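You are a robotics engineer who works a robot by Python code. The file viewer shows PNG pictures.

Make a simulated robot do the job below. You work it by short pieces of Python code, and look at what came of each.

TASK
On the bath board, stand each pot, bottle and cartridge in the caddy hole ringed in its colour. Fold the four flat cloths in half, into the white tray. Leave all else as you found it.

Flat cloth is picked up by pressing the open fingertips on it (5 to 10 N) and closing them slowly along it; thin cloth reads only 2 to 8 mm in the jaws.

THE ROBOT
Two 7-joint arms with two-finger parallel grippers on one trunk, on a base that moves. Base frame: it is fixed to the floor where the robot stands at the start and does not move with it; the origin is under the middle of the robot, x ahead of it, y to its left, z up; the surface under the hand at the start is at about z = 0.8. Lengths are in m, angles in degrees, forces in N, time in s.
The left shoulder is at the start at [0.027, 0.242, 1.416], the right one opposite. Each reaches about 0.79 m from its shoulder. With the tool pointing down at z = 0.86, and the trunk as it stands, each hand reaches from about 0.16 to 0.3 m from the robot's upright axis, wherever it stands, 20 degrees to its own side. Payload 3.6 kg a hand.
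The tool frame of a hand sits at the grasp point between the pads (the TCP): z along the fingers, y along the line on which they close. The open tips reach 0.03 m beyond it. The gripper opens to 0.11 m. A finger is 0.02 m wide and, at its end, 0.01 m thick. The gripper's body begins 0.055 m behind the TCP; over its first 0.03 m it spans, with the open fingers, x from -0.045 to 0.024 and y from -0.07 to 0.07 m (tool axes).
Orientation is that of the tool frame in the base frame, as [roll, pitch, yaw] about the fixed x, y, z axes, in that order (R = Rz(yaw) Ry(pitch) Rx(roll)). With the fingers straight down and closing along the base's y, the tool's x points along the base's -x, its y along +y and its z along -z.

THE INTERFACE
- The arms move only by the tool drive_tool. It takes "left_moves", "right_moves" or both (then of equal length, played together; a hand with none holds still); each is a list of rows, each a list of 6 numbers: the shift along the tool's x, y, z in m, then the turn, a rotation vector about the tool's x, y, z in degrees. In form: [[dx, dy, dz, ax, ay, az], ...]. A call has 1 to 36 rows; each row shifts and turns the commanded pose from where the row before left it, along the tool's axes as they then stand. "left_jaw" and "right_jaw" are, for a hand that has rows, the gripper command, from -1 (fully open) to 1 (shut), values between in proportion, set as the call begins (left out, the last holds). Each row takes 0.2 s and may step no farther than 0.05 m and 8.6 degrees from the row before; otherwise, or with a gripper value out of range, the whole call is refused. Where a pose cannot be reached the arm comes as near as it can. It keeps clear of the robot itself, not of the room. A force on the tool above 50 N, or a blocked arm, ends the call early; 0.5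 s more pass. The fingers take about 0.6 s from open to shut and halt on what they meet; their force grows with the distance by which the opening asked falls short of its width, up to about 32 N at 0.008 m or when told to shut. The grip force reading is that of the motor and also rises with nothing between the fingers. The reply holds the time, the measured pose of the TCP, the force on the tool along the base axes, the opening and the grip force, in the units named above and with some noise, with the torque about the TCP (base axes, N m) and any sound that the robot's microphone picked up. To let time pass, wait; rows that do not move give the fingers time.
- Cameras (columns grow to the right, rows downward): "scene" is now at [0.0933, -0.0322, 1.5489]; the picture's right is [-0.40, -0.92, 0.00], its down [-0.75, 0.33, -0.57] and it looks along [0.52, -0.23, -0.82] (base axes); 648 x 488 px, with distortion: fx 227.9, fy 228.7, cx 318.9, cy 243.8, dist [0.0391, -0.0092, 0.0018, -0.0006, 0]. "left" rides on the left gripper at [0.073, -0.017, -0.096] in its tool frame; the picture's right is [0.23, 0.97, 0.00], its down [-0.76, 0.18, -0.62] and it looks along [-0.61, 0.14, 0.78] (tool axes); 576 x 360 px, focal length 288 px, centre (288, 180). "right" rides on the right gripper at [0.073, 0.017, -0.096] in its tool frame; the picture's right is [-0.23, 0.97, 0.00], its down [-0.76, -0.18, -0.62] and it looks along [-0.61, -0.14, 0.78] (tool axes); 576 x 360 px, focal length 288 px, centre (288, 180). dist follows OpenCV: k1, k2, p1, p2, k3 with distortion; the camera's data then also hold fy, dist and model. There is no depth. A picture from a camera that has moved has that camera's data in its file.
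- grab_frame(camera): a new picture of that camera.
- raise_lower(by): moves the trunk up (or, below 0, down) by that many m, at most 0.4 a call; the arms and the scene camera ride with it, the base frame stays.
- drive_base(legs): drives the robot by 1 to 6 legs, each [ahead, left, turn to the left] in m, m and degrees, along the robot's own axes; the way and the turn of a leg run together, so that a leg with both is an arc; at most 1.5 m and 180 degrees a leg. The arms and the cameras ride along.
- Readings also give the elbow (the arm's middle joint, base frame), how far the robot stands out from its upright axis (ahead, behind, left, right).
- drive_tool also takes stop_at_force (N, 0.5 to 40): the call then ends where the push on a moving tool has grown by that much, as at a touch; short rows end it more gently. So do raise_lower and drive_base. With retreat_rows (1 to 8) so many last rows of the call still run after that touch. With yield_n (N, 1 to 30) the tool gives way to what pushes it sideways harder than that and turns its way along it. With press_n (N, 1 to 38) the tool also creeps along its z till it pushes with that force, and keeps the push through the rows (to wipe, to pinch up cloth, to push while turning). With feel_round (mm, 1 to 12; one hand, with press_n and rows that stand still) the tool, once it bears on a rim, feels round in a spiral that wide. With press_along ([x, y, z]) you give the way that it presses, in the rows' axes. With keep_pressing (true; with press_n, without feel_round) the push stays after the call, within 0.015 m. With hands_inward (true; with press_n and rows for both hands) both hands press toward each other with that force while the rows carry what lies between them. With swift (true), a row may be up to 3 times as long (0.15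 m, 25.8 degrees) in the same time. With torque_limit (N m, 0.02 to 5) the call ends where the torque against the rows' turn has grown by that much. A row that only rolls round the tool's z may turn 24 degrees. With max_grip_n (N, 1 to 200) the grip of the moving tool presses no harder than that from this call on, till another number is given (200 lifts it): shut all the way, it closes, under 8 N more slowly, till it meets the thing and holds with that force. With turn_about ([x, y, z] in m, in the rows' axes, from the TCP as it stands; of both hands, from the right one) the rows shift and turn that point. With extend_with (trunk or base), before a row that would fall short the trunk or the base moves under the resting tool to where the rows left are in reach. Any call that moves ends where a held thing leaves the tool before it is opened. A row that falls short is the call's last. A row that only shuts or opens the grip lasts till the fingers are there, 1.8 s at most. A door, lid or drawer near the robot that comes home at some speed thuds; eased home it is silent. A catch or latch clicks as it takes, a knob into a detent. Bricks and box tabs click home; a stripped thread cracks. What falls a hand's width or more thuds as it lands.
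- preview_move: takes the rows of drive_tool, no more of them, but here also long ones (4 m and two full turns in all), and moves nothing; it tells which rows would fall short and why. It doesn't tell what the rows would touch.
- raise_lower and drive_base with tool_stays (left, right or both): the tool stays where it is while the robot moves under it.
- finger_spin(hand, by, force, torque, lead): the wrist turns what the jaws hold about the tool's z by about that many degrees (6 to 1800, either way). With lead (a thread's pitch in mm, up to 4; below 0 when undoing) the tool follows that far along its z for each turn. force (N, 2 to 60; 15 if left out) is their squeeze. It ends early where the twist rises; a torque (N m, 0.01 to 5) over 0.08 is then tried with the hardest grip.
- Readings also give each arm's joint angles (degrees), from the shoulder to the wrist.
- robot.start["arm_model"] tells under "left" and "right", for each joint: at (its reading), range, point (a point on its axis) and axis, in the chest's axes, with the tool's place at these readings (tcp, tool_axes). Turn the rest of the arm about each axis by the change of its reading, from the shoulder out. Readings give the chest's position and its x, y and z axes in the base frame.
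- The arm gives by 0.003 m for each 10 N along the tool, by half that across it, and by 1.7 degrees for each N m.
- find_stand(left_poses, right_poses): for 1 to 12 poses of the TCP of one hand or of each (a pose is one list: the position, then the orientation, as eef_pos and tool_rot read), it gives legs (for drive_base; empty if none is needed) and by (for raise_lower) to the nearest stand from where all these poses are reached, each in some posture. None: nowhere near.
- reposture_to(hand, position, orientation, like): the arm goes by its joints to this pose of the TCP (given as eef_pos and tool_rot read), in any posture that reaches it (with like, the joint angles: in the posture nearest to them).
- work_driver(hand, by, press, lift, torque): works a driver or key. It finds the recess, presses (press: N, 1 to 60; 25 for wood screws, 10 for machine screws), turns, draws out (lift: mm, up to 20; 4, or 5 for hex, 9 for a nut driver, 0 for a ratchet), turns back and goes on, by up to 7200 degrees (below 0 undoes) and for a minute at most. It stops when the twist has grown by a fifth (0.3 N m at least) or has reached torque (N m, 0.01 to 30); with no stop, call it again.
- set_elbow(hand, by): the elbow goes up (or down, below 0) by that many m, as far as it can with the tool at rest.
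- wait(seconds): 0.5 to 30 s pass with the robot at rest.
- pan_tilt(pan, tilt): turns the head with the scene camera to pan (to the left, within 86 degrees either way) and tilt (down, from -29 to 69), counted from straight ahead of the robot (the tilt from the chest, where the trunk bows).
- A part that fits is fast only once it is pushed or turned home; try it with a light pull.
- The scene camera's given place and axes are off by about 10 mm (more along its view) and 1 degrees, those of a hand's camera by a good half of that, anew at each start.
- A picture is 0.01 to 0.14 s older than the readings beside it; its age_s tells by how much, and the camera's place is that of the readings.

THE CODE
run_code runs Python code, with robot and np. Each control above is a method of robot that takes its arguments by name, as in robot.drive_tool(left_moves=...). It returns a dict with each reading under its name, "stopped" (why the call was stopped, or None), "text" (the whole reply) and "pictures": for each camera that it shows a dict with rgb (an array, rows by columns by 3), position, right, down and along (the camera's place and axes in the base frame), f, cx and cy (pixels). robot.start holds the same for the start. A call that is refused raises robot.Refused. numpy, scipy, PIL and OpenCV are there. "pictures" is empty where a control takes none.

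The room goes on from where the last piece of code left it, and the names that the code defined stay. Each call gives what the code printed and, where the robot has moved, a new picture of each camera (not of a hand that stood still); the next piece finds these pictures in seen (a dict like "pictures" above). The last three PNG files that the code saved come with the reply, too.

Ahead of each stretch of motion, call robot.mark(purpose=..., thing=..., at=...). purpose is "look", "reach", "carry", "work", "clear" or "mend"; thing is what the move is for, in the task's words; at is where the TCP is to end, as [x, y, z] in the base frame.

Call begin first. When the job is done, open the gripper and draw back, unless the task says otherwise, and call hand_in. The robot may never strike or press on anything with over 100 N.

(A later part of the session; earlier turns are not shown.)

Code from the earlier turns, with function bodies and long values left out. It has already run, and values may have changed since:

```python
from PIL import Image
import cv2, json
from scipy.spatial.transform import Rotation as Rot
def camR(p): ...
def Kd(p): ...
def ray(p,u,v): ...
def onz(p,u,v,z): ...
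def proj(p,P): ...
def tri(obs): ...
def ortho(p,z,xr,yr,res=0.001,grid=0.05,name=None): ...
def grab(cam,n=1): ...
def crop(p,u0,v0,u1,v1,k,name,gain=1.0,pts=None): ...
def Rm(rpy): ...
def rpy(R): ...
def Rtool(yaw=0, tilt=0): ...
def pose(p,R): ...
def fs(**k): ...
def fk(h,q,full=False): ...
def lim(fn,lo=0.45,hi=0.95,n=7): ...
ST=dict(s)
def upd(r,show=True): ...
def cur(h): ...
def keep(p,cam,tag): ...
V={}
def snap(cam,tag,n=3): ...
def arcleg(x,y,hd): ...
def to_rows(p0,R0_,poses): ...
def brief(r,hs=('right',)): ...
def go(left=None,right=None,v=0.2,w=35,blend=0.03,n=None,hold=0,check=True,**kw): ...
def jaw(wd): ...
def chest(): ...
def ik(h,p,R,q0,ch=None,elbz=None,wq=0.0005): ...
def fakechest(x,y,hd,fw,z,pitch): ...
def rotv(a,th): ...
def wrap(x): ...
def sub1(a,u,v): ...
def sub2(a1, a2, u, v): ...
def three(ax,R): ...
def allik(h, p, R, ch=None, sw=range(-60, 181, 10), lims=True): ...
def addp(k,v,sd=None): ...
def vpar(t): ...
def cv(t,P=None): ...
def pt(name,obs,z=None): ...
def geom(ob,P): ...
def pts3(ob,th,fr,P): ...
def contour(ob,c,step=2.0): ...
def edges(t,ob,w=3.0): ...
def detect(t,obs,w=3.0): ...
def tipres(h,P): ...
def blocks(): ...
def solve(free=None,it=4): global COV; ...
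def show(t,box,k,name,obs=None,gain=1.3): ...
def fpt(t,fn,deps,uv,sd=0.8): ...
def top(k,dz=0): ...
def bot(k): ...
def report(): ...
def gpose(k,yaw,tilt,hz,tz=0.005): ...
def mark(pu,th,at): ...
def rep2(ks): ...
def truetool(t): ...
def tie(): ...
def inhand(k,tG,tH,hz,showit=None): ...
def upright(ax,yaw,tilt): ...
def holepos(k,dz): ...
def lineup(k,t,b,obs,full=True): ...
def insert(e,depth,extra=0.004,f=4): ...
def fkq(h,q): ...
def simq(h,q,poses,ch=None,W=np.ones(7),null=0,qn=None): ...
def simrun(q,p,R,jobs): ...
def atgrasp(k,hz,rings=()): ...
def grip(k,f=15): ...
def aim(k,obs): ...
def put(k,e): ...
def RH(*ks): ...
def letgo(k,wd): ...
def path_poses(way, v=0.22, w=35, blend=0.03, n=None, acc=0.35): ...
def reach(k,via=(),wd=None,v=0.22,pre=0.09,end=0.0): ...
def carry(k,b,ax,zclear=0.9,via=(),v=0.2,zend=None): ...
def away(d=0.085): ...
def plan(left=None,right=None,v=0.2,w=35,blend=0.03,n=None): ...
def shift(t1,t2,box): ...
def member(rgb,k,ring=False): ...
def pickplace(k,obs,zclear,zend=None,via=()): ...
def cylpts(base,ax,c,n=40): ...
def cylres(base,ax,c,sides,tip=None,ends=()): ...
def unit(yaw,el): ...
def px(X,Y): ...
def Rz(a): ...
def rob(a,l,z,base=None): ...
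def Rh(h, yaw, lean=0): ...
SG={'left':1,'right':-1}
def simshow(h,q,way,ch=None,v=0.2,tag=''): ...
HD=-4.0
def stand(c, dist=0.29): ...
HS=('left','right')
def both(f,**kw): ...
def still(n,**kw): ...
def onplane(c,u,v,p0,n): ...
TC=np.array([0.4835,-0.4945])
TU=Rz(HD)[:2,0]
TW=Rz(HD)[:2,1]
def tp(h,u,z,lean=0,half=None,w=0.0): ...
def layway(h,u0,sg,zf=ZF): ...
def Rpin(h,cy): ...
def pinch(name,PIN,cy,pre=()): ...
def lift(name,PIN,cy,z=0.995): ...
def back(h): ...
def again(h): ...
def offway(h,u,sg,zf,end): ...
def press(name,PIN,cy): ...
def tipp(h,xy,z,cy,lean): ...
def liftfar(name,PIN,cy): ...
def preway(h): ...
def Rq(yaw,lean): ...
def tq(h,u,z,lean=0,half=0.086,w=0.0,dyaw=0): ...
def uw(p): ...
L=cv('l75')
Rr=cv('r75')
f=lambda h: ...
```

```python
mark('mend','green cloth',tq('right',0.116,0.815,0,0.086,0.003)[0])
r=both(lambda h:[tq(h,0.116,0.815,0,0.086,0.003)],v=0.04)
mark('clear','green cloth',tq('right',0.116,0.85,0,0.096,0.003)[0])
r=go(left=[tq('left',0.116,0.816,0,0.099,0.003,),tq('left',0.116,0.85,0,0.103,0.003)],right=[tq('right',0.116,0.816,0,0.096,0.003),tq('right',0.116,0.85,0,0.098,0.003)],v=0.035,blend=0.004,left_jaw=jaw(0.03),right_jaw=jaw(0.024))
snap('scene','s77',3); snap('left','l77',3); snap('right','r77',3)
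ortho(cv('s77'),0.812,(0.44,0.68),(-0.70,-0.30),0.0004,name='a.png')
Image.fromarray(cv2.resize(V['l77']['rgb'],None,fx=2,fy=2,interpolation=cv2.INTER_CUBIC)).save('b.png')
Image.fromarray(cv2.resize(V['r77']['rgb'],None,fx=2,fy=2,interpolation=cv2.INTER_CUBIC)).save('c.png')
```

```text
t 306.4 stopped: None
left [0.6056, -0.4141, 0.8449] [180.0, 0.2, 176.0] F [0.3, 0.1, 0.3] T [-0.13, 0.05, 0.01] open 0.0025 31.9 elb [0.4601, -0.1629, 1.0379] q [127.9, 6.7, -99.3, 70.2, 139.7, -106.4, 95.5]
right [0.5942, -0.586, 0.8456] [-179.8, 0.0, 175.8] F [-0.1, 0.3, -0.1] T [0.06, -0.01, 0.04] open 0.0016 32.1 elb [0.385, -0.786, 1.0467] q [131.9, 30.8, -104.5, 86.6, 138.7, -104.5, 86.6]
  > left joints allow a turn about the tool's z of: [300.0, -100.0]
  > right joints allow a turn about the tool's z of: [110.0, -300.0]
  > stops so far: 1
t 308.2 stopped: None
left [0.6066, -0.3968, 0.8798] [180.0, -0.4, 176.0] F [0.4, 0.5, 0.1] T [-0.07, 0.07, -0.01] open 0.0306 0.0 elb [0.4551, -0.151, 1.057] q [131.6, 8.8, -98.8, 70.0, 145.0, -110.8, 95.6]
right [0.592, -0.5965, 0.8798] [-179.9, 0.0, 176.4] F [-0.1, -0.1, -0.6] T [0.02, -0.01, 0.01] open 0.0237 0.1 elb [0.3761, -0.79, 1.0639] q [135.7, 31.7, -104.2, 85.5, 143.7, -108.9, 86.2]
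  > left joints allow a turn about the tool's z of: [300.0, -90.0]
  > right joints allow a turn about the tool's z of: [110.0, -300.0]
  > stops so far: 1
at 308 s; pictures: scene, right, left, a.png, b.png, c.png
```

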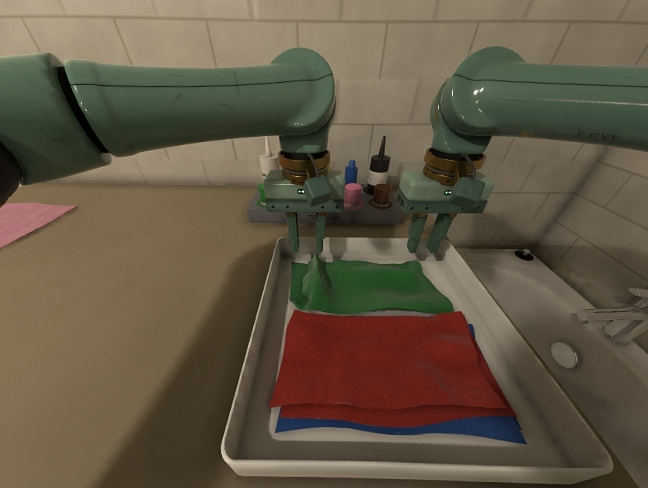

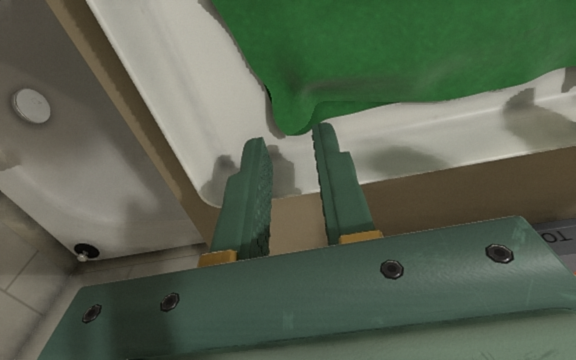

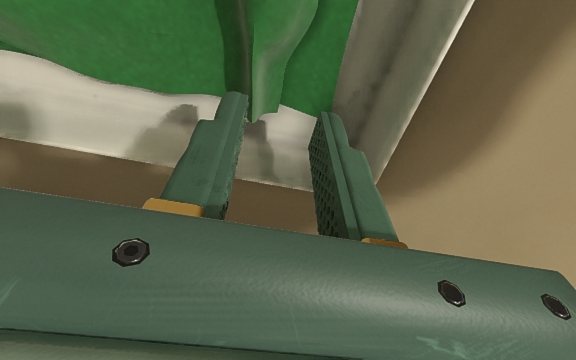

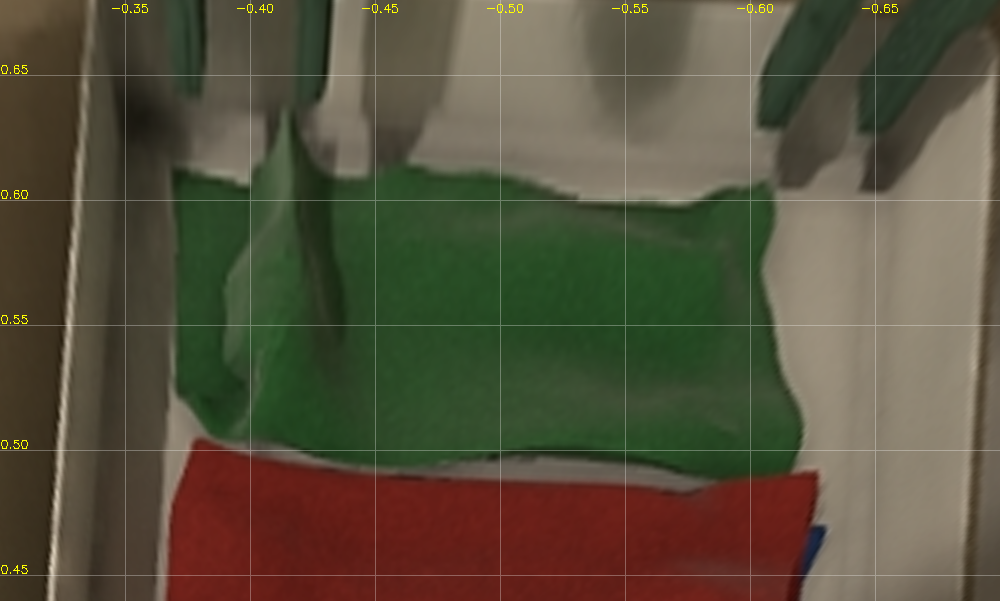

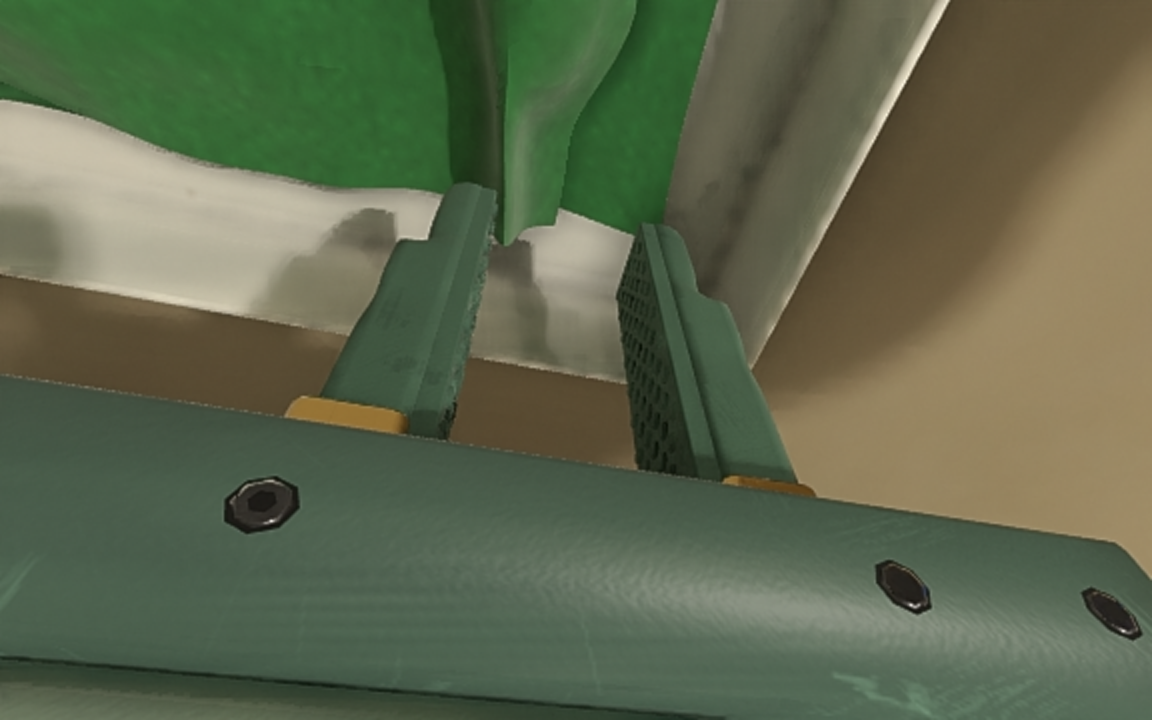

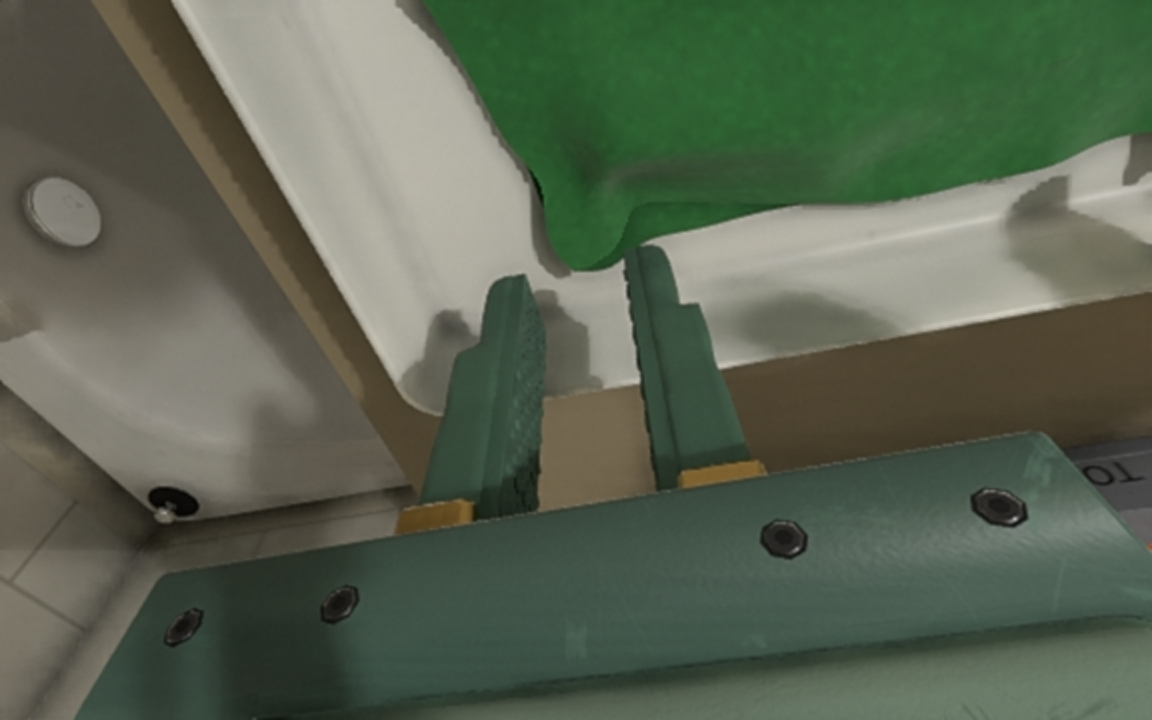

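```python
snap('scene','s78',8); snap('left','l78',5)
crop(V['s78'],280,240,360,320,12,'a.png',1.8)
crop(V['l78'],200,0,380,150,6,'b.png',1.4)
```

```text
at 308 s; pictures: a.png, b.png
```

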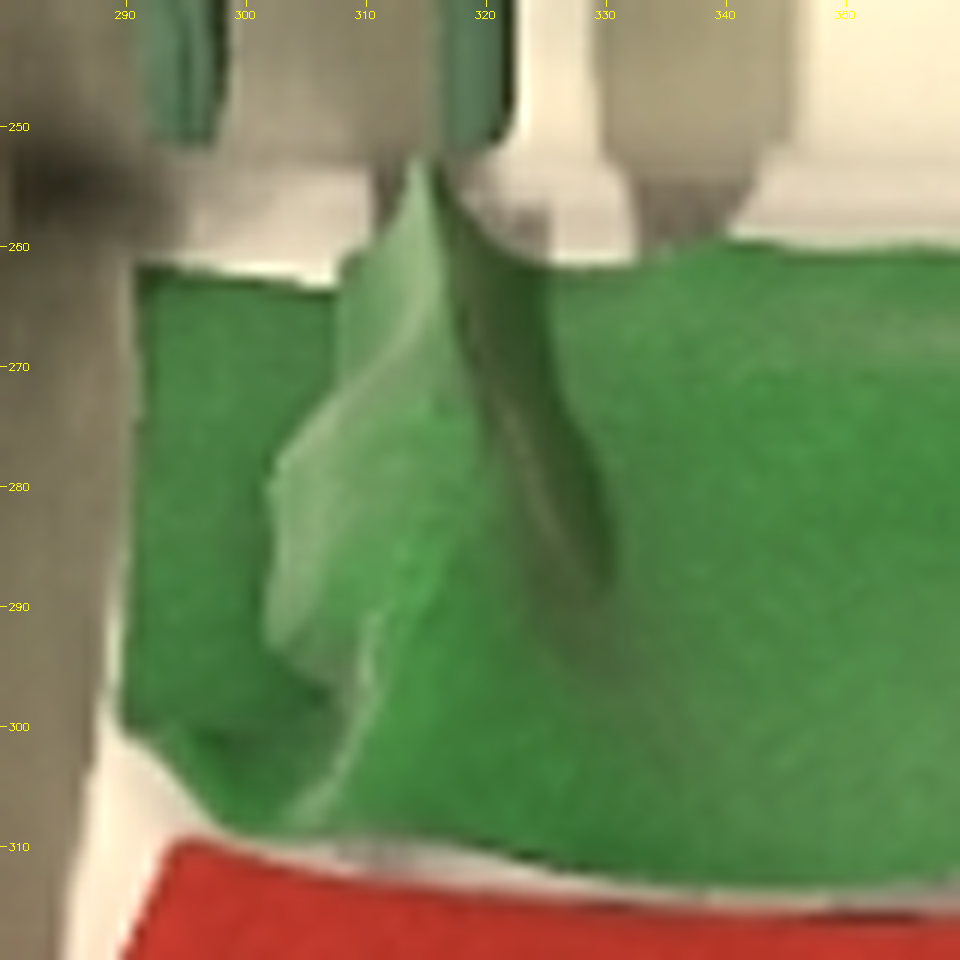

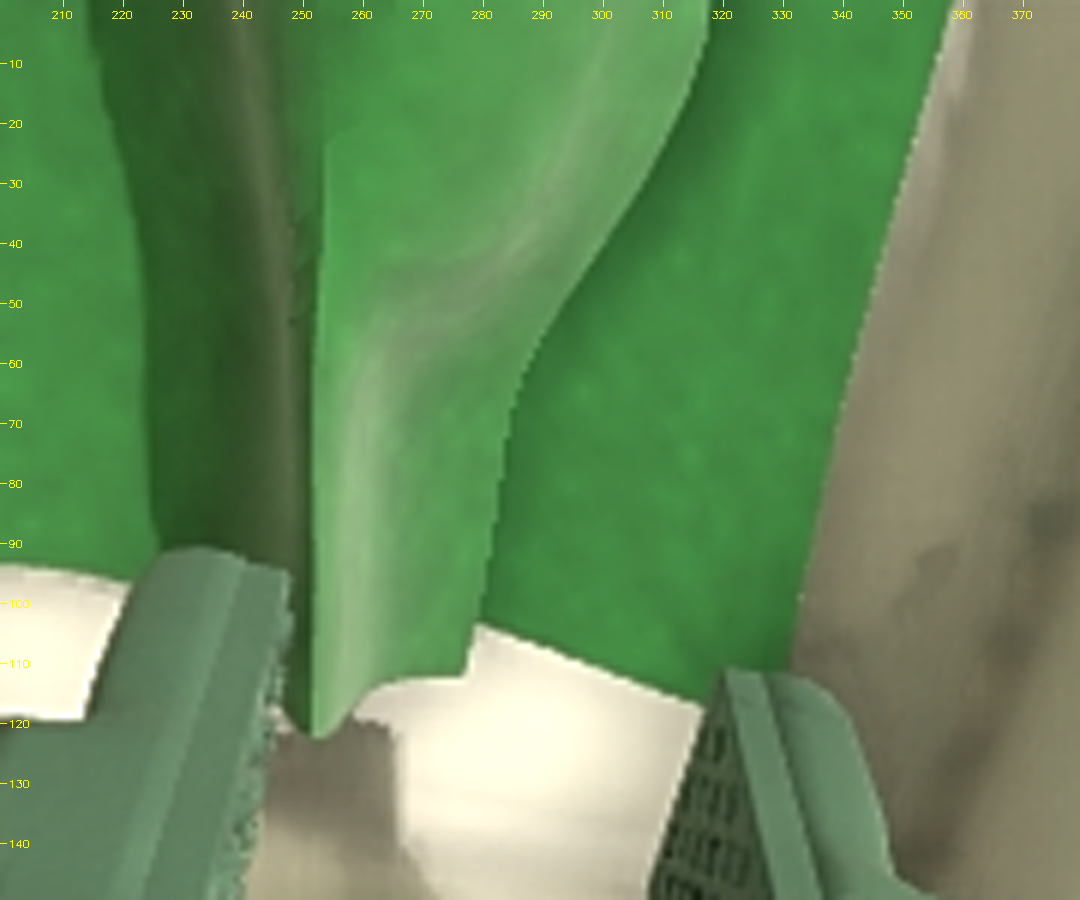

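```python
S=cv('s78');L=cv('l78')
for n_,a,b in[('crest',(314.5,252.3),(252.5,122.5)),('corner',(307.7,261.3),(277.3,112.3)),('bottom corner',(290.7,261.5),(327,121)),('edge kink',(307.5,272),(287,60))]:
    X,e=tri([(S,*a),(L,*b)]); print(n_,X.round(4),uw(X),e)
print(onz(L,277.3,112.3,0.809),onz(L,327,121,0.807),onz(L,287,60,0.81),onz(L,318,5,0.81),onz(L,225,80,0.81))
```

```text
crest [ 0.6138 -0.4128  0.8319] [0.1243 0.0906] [array([-0.3,  0. ]), array([-1.1, -0.2])]
corner [ 0.6171 -0.3998  0.8075] [0.1266 0.1038] [array([-0.3, -0. ]), array([-1. , -0.3])]
bottom corner [ 0.618  -0.3679  0.8075] [0.1254 0.1357] [array([0., 0.]), array([0.1, 0. ])]
edge kink [ 0.5856 -0.3989  0.81  ] [0.0952 0.1025] [array([-0.3, -0. ]), array([-1.2, -0.3])]
[ 0.6165 -0.3992  0.809 ] [ 0.6183 -0.3678  0.807 ] [ 0.5856 -0.3982  0.81  ] [ 0.5583 -0.3875  0.81  ] [ 0.6015 -0.4306  0.81  ]
at 308 s; pictures: none, as the robot has not moved
```

```python
Rl=Rq(HD,0)@Rot.from_euler('x',0.25,degrees=True).as_matrix()
mark('mend','green cloth',[0.601,-0.4205,0.839])
r=go(left=[(np.array([0.601,-0.4205,0.872]),Rl,0.03),(np.array([0.601,-0.4205,0.841]),Rl)],v=0.05,blend=0.005,left_jaw=jaw(0.024))
r=upd(robot.drive_tool(left_moves=[[0]*6]*4,press_n=5,keep_pressing=True),False); brief(r,['left'])
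snap('left','l79',3)
crop(V['l79'],180,0,420,200,4,'b.png',1.4)
```

```text
t 310.1 stopped: None
left [0.6018, -0.4202, 0.8412] [-180.0, 0.1, 176.0] F [-0.1, 0.7, 0.3] T [-0.08, -0.01, 0.0] open 0.0244 0.1 elb [0.4599, -0.167, 1.0361] q [127.6, 5.9, -99.4, 70.2, 139.4, -105.9, 96.0]
  > left joints allow a turn about the tool's z of: [300.0, -100.0]
  > stops so far: 1
t 311.3 stopped: None
left [0.6015, -0.4205, 0.8375] [-180.0, 0.2, 176.0] F [-0.2, 0.6, 5.2] T [-0.06, -0.02, 0.0] open 0.0244 0.1 elb [0.461, -0.1671, 1.034] q [127.2, 6.0, -99.5, 70.4, 138.7, -105.5, 96.0]
  > left joints allow a turn about the tool's z of: [300.0, -100.0]
  > stops so far: 1
at 311 s; pictures: scene, left, b.png
```

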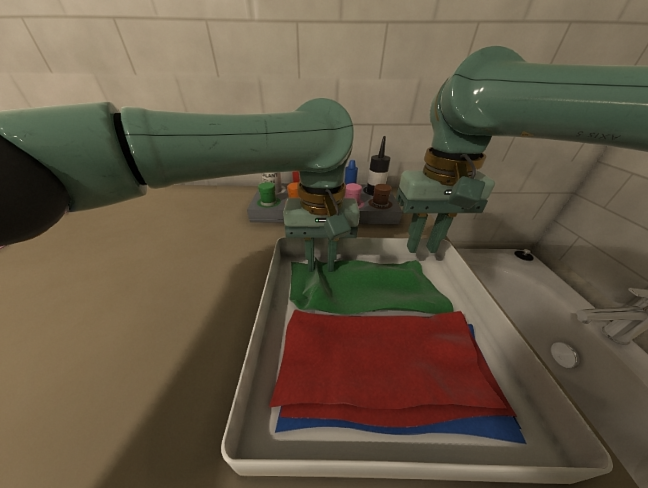

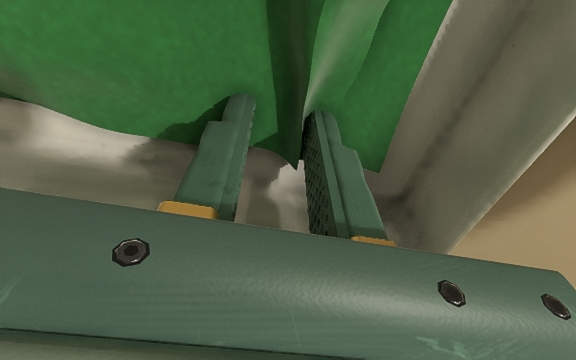

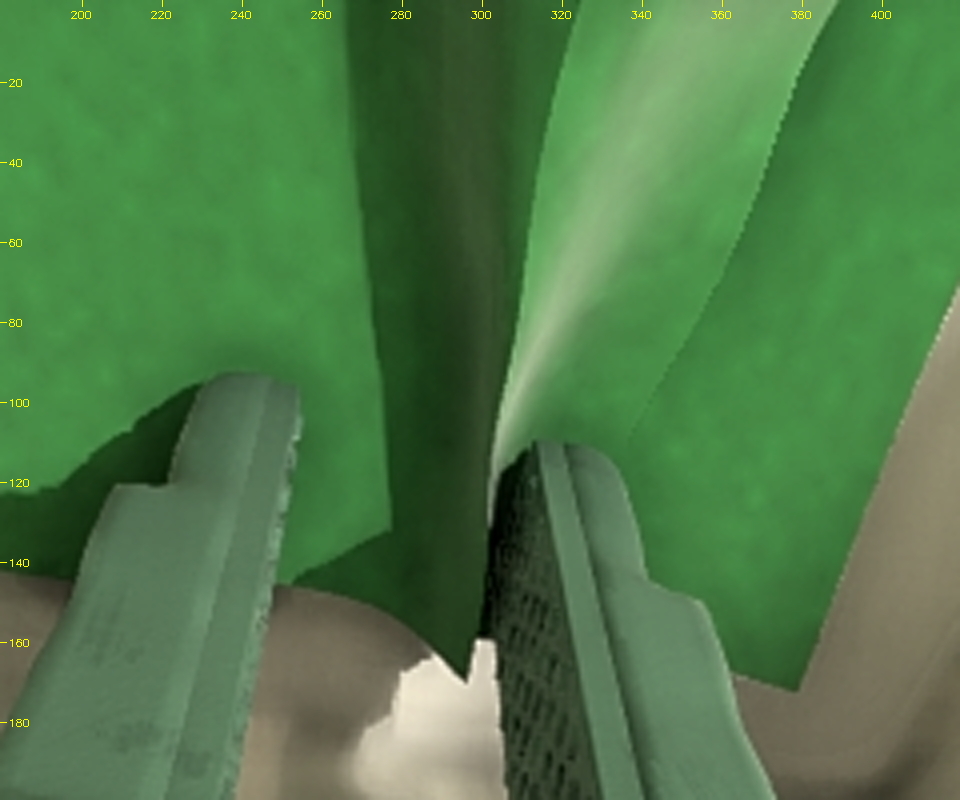

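```python
mark('mend','green cloth',[0.602,-0.407,0.8375])
for w_,dy in ((0.036,0.006),(0.048,0.006)):
    r=upd(robot.drive_tool(left_moves=[[0,dy,0,0,0,0],[0]*6],left_jaw=jaw(w_),press_n=5,keep_pressing=True),False); brief(r,['left'])
snap('left','l80',3); snap('scene','s80',3)
crop(V['l80'],150,0,450,220,4,'b.png',1.4)
ortho(cv('s80'),0.812,(0.44,0.68),(-0.70,-0.30),0.0004,name='a.png')
```

```text
t 312.0 stopped: None
left [0.6018, -0.4149, 0.8378] [-180.0, 0.3, 175.9] F [0.4, -0.2, 4.2] T [-0.11, 0.03, 0.0] open 0.0361 0.1 elb [0.461, -0.161, 1.0351] q [127.3, 7.0, -99.5, 71.4, 138.5, -105.3, 95.9]
  > left joints allow a turn about the tool's z of: [300.0, -100.0]
  > stops so far: 1
t 312.5 stopped: None
left [0.6026, -0.409, 0.8378] [-179.9, 0.3, 175.9] F [0.1, -0.6, 4.3] T [-0.04, -0.01, 0.0] open 0.0478 0.0 elb [0.4609, -0.1551, 1.035] q [127.3, 8.1, -99.5, 72.5, 138.3, -105.2, 95.8]
  > left joints allow a turn about the tool's z of: [300.0, -100.0]
  > stops so far: 1
at 313 s; pictures: scene, left, b.png, a.png
```

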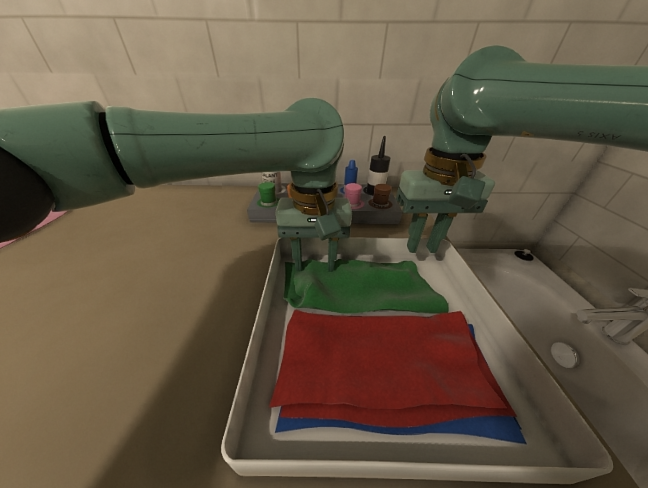

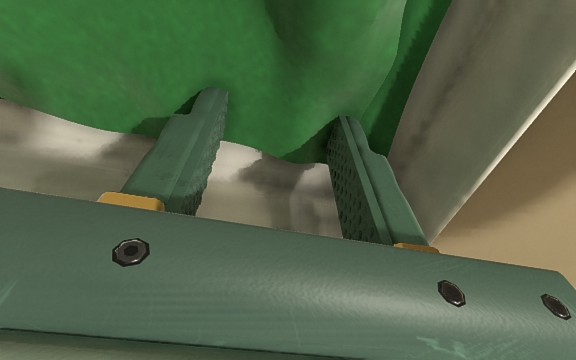

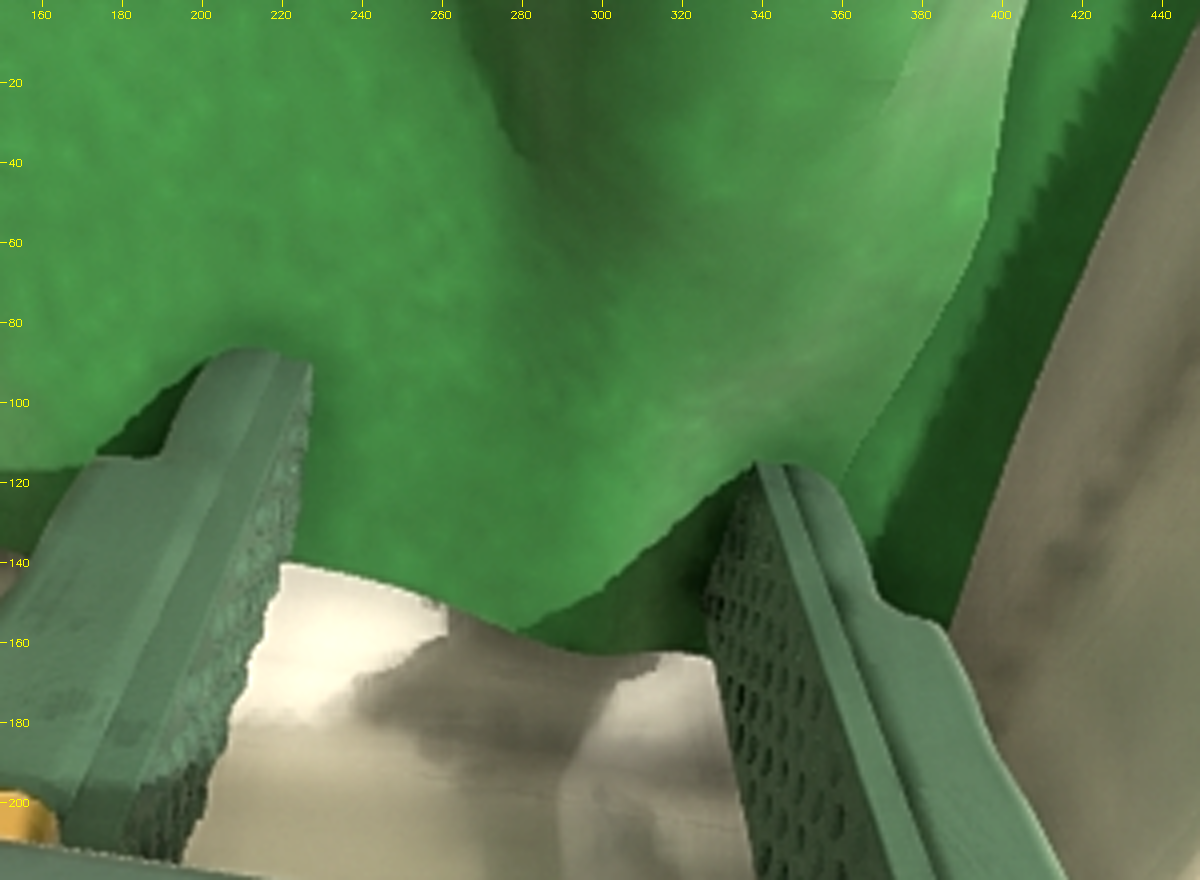

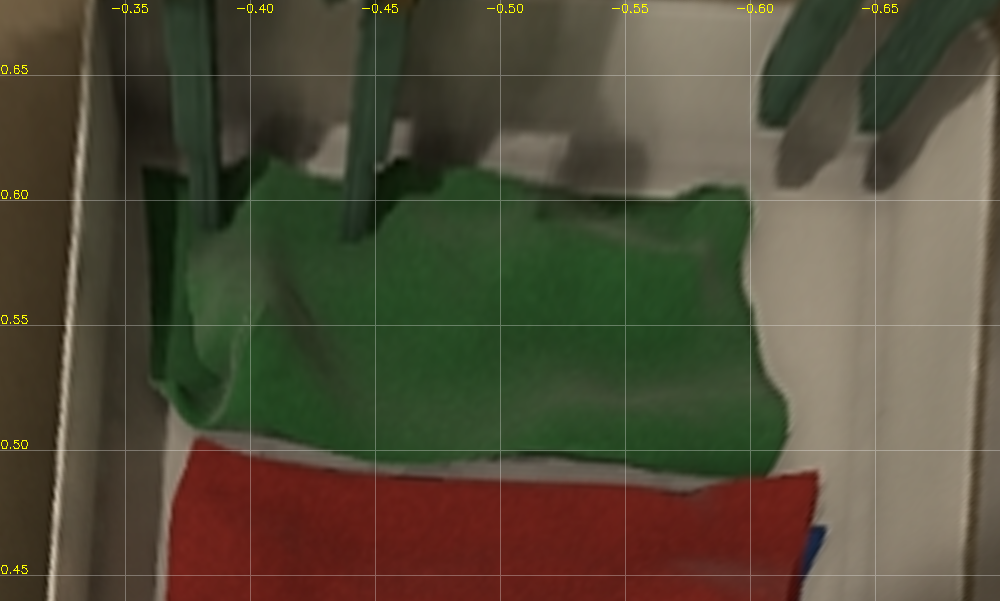

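```python
hd=ST['robot x, y, heading'][2]
pl,Rl_=cur('left'); pr,Rr_=cur('right')
rd={h:(rob(0.60,0.10*SG[h],0.93),Rh(h,hd)) for h in HS}
print(rd['left'][0],rd['right'][0])
```

```text
[ 0.5851 -0.3181  0.93  ] [ 0.5725 -0.5177  0.93  ]
at 313 s; pictures: none, as the robot has not moved
```

```python
wl=[(pl+[0,0,0.02],Rl_,0.06),(np.array([0.60,-0.39,0.905]),Rtool(-25,0)),rd['left']]
wr=[(pr+[0,0,0.006],Rr_,0.06),(np.array([0.586,-0.58,0.912]),Rtool(17,0)),rd['right']]
simshow('left',ST['left_joint angles'],wl); simshow('right',ST['right_joint angles'],wr)
mark('clear','green cloth',rd['right'][0])
r=go(left=wl,right=wr,v=0.15,w=42,blend=0.015,left_jaw=jaw(0.05),right_jaw=jaw(0.05))
snap('scene','s81',5)
ortho(cv('s81'),0.812,(0.30,0.68),(-0.70,-0.30),0.0004,name='a.png')
```

```text
left  margin 13.0 j 5 q4min 71.0 q2 8.0 22.0 elb low [ 0.45 -0.08  1.03] end [ 124.   22.  -77.   84.  151. -138.   26.] [ 0.45 -0.08  1.03]
right  margin 14.0 j 5 q4min 83.0 q2 22.0 31.0 elb low [ 0.41 -0.74  1.04] end [ 128.   22.  -82.   83.  150. -132.   21.] [ 0.41 -0.74  1.04]
t 315.8 stopped: None
left [0.5849, -0.3172, 0.9272] [-179.8, 0.3, 86.4] F [0.2, 0.5, 0.0] T [-0.06, 0.03, 0.0] open 0.0508 0.1 elb [0.4529, -0.0749, 1.029] q [124.8, 22.9, -78.2, 84.0, 150.6, -136.1, 24.9]
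right [0.5732, -0.5179, 0.93] [179.8, 0.2, -93.5] F [-0.3, -0.3, -0.3] T [0.05, -0.05, 0.01] open 0.0497 0.1 elb [0.406, -0.7431, 1.045] q [128.4, 22.2, -83.0, 82.8, 150.2, -130.8, 20.4]
  > left joints allow a turn about the tool's z of: [220.0, -180.0]
  > right joints allow a turn about the tool's z of: [180.0, -220.0]
  > stops so far: 1
at 316 s; pictures: scene, right, left, a.png
```

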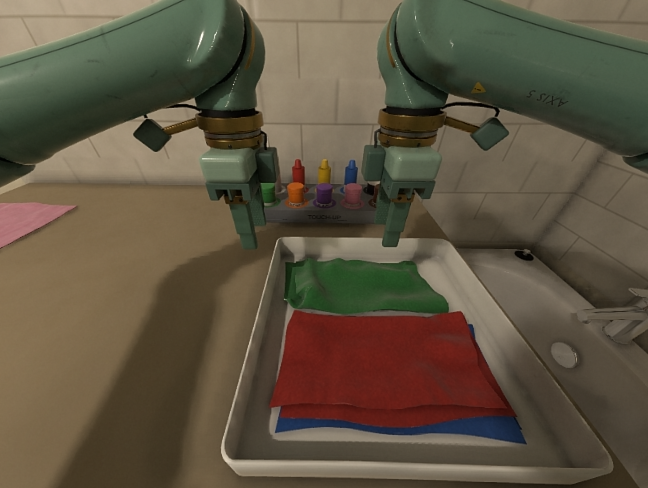

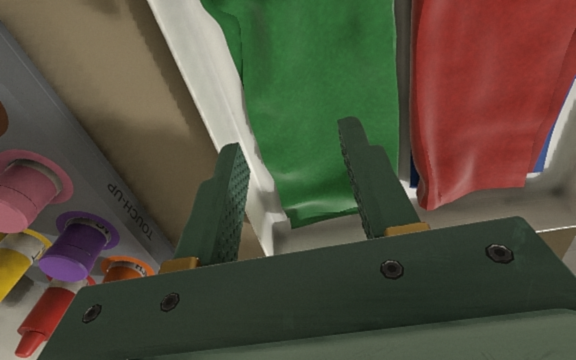

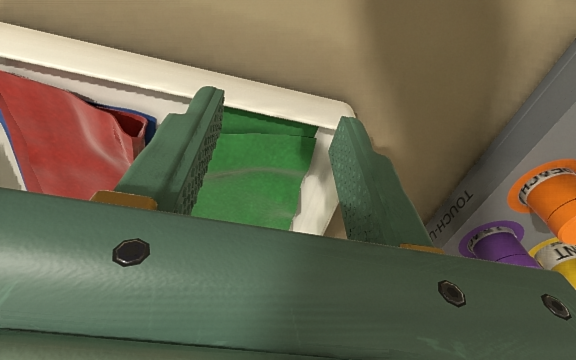

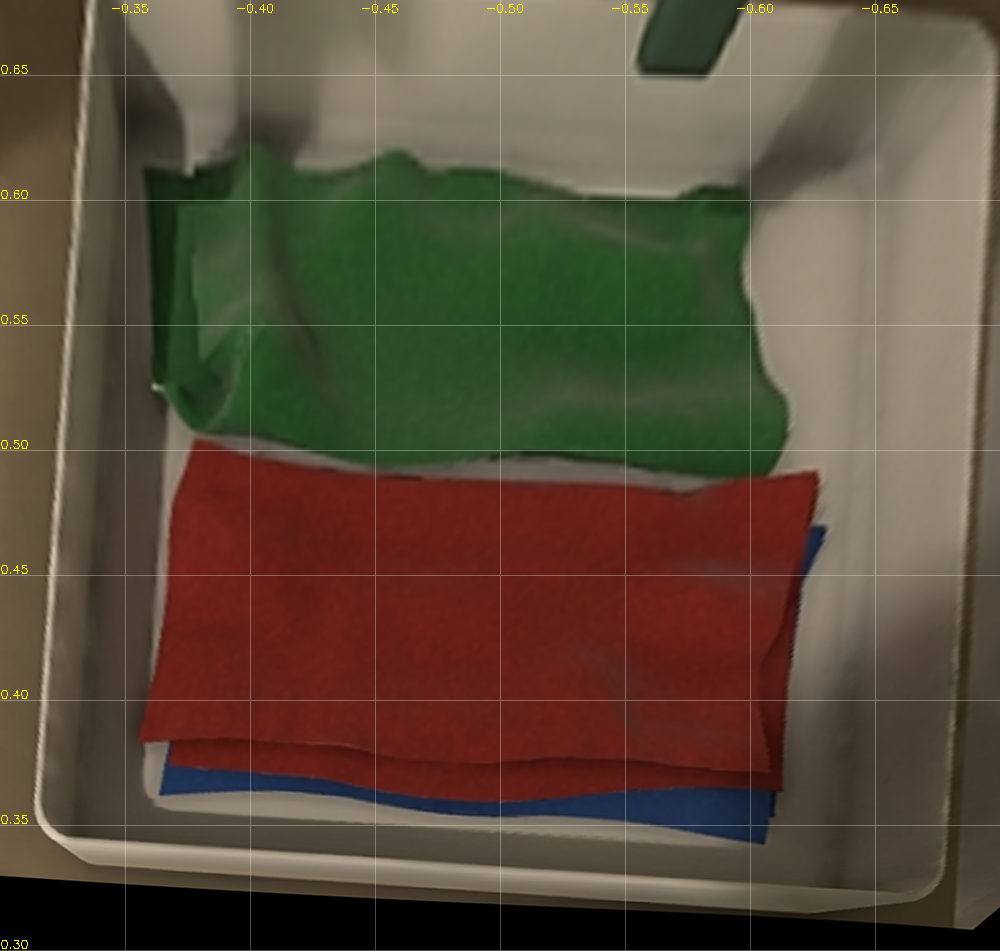

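```python
sx,sy=stand((0.7625,0.3355),0.288); leg=arcleg(sx,sy,HD); print(sx,sy,leg)
mark('reach','pink cloth',rob(0.60,-0.10,0.93,(sx,sy,HD)))
r=upd(robot.drive_base(legs=[leg]),False); brief(r,HS); print(ST['robot x, y, heading'])
snap('scene','s82',6); snap('left','l82',3); snap('right','r82',3)
ortho(cv('s82'),0.802,(0.55,0.98),(0.12,0.55),0.0005,name='a.png')
```

```text
0.03803487951008677 0.3862125584342939 [0.007114152871618495, 0.7685753347562008, -0.3999999999999999]
t 320.1 stopped: None
left [0.6451, 0.4432, 0.927] [-179.7, 0.3, 86.2] F [0.0, 0.6, -0.1] T [-0.07, 0.01, 0.0] open 0.0508 0.0 elb [0.5141, 0.687, 1.029] q [124.8, 23.0, -78.2, 84.0, 150.6, -136.1, 25.0]
right [0.632, 0.2425, 0.9302] [179.8, 0.2, -94.0] F [-0.1, -0.1, -0.6] T [0.02, -0.02, 0.0] open 0.0497 0.1 elb [0.4639, 0.019, 1.045] q [128.4, 22.2, -83.0, 82.8, 150.2, -130.8, 20.5]
  > stops so far: 1
[0.0402, 0.3829, -4.4]
at 320 s; pictures: scene, right, left, a.png
```

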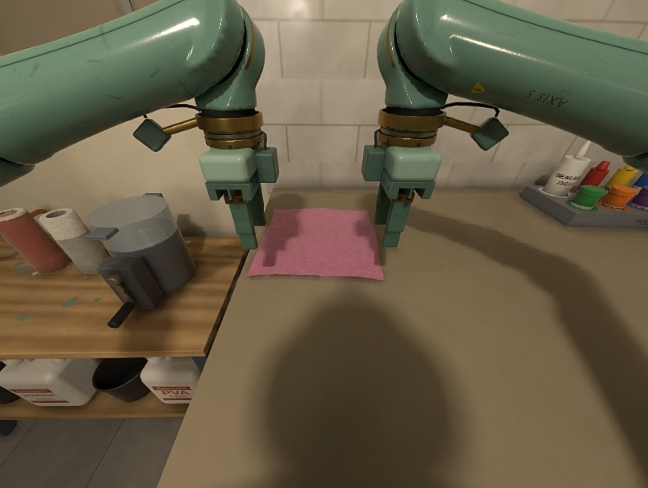

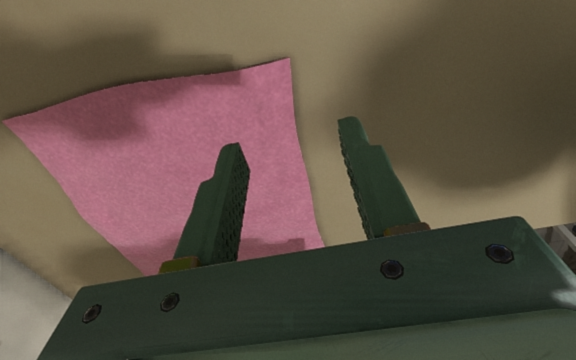

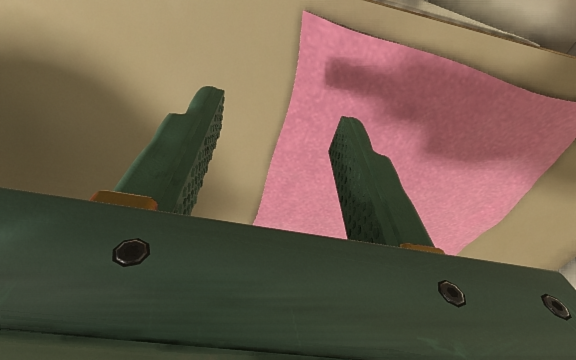

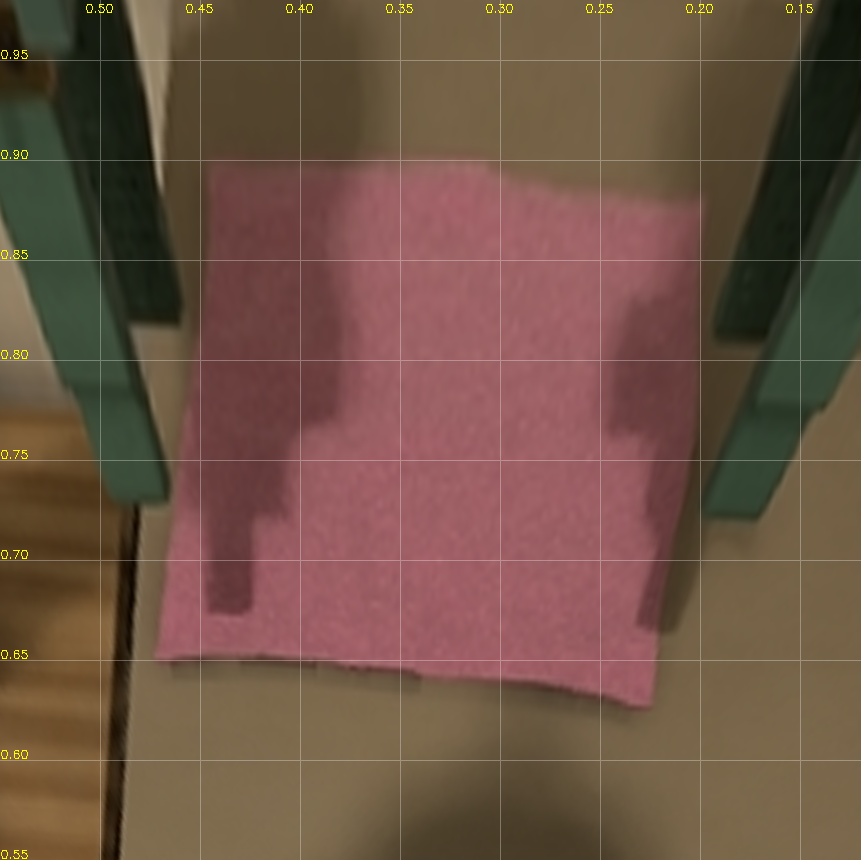

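```python
ortho(cv('r82'),0.8025,(0.58,0.93),(0.16,0.52),0.0005,grid=0.02,name='a.png')
ortho(cv('l82'),0.8025,(0.58,0.93),(0.16,0.52),0.0005,grid=0.02,name='b.png')
crop(V['s82'],240,195,395,290,7,'c.png',1.3)
S=cv('s82');L=cv('l82');Rr=cv('r82')
print('FR',onz(Rr,2,122,0.8025),'NR',onz(Rr,289.5,57.5,0.8025),'NL',onz(L,303,10.5,0.8025))
```

```text
FR [0.8735 0.201  0.8025] NR [0.6249 0.2269 0.8025] NL [0.65   0.4806 0.8025]
at 320 s; pictures: a.png, b.png, c.png
```

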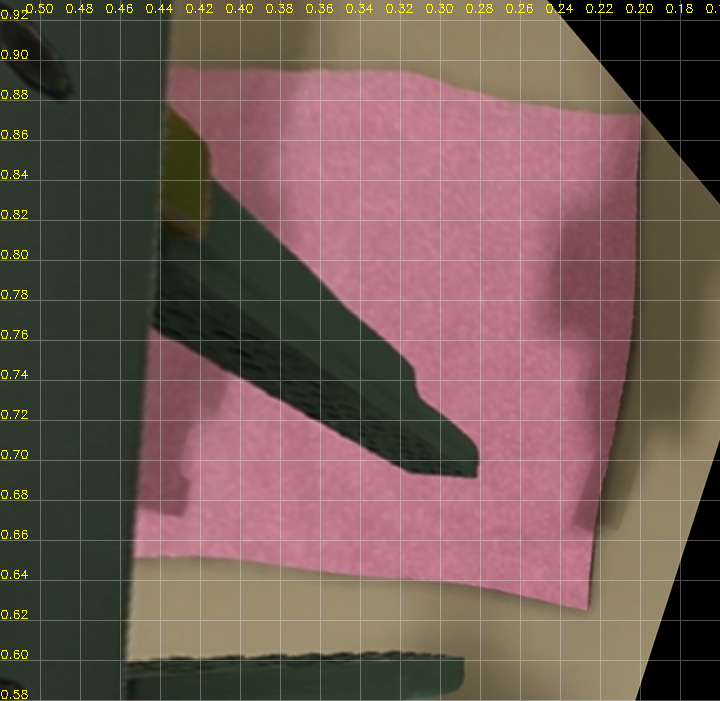

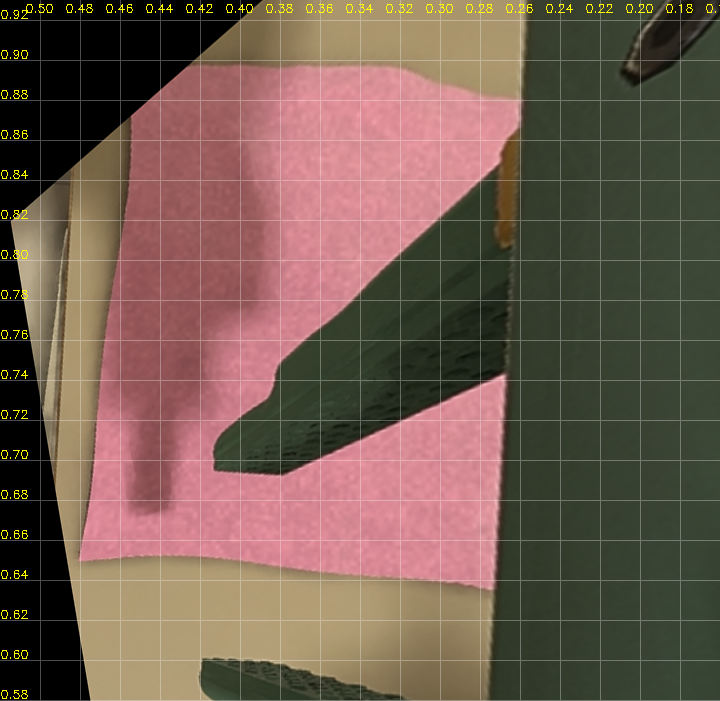

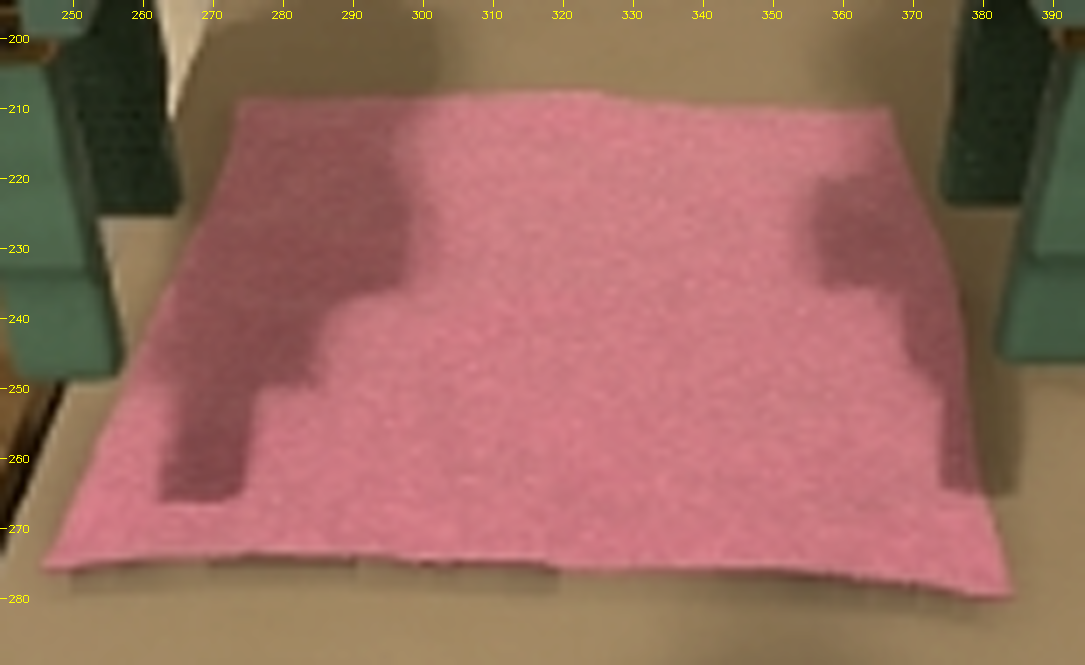

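```python
for z in (0.65,0.7,0.75,0.8,0.85,0.9,0.95): print(z,onz(S,132,218,z).round(3),onz(S,150,290,z).round(3))
tags=[t for t in V if V[t]['cam']=='scene']
P_=np.array([0.85,0.85,0.75])
for t in tags:
    uv=proj(V[t],P_)[0]
    if 20<uv[0]<630 and 0<uv[1]<480 and (P_-V[t]['position'])@V[t]['along']>0.2: print(t,uv.round(0),np.round(V[t]['position'],2))
PIN={'left':np.array([0.773,0.439]),'right':np.array([0.7515,0.238])}; cy=-5.7
for h in HS: simshow(h,ST[h+'_joint angles'],[cur(h),(np.r_[PIN[h],0.865],Rpin(h,cy),0.07),(np.r_[PIN[h],0.8345],Rpin(h,cy))])
```

```text
0.65 [1.131 0.999 0.65 ] [0.77  0.757 0.65 ]
0.7 [1.044 0.928 0.7  ] [0.723 0.713 0.7  ]
0.75 [0.957 0.857 0.75 ] [0.676 0.669 0.75 ]
0.8 [0.87  0.786 0.8  ] [0.629 0.625 0.8  ]
0.85 [0.783 0.715 0.85 ] [0.582 0.581 0.85 ]
0.9 [0.696 0.644 0.9  ] [0.535 0.537 0.9  ]
0.95 [0.609 0.573 0.95 ] [0.488 0.493 0.95 ]
S1 [ 96. 188.] [ 0.09 -0.35  1.55]
S2 [ 96. 188.] [ 0.09 -0.35  1.55]
S3 [ 96. 188.] [ 0.09 -0.35  1.55]
S4 [ 55. 158.] [ 0.13 -0.33  1.35]
S12 [ 48. 256.] [0.26 0.09 1.21]
S13 [ 48. 256.] [0.26 0.09 1.21]
S14 [ 47. 256.] [0.26 0.09 1.21]
S18 [141. 256.] [0.28 0.35 1.21]
S19 [141. 256.] [0.28 0.36 1.21]
S20 [140. 255.] [0.28 0.35 1.21]
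S28 [ 50. 255.] [0.26 0.09 1.21]
s82 [118. 241.] [0.33 0.36 1.12]
left  margin 15.0 j 5 q4min 38.0 q2 3.0 22.0 elb low [0.53 0.59 0.97] end [ 112.    4.  -66.   40.  117. -130.  -12.] [0.53 0.59 0.97]
right  margin 15.0 j 5 q4min 39.0 q2 3.0 21.0 elb low [0.5  0.11 0.98] end [ 115.    4.  -76.   40.  124. -125.   -9.] [0.5  0.11 0.98]
at 320 s; pictures: none, as the robot has not moved
```

```python
crop(V['s82'],60,170,240,340,5,'a.png',1.2)
crop(V['S1'],20,120,200,290,5,'b.png',1.2)
crop(V['S18'],70,180,250,350,5,'c.png',1.2)
```

```text
at 320 s; pictures: a.png, b.png, c.png
```

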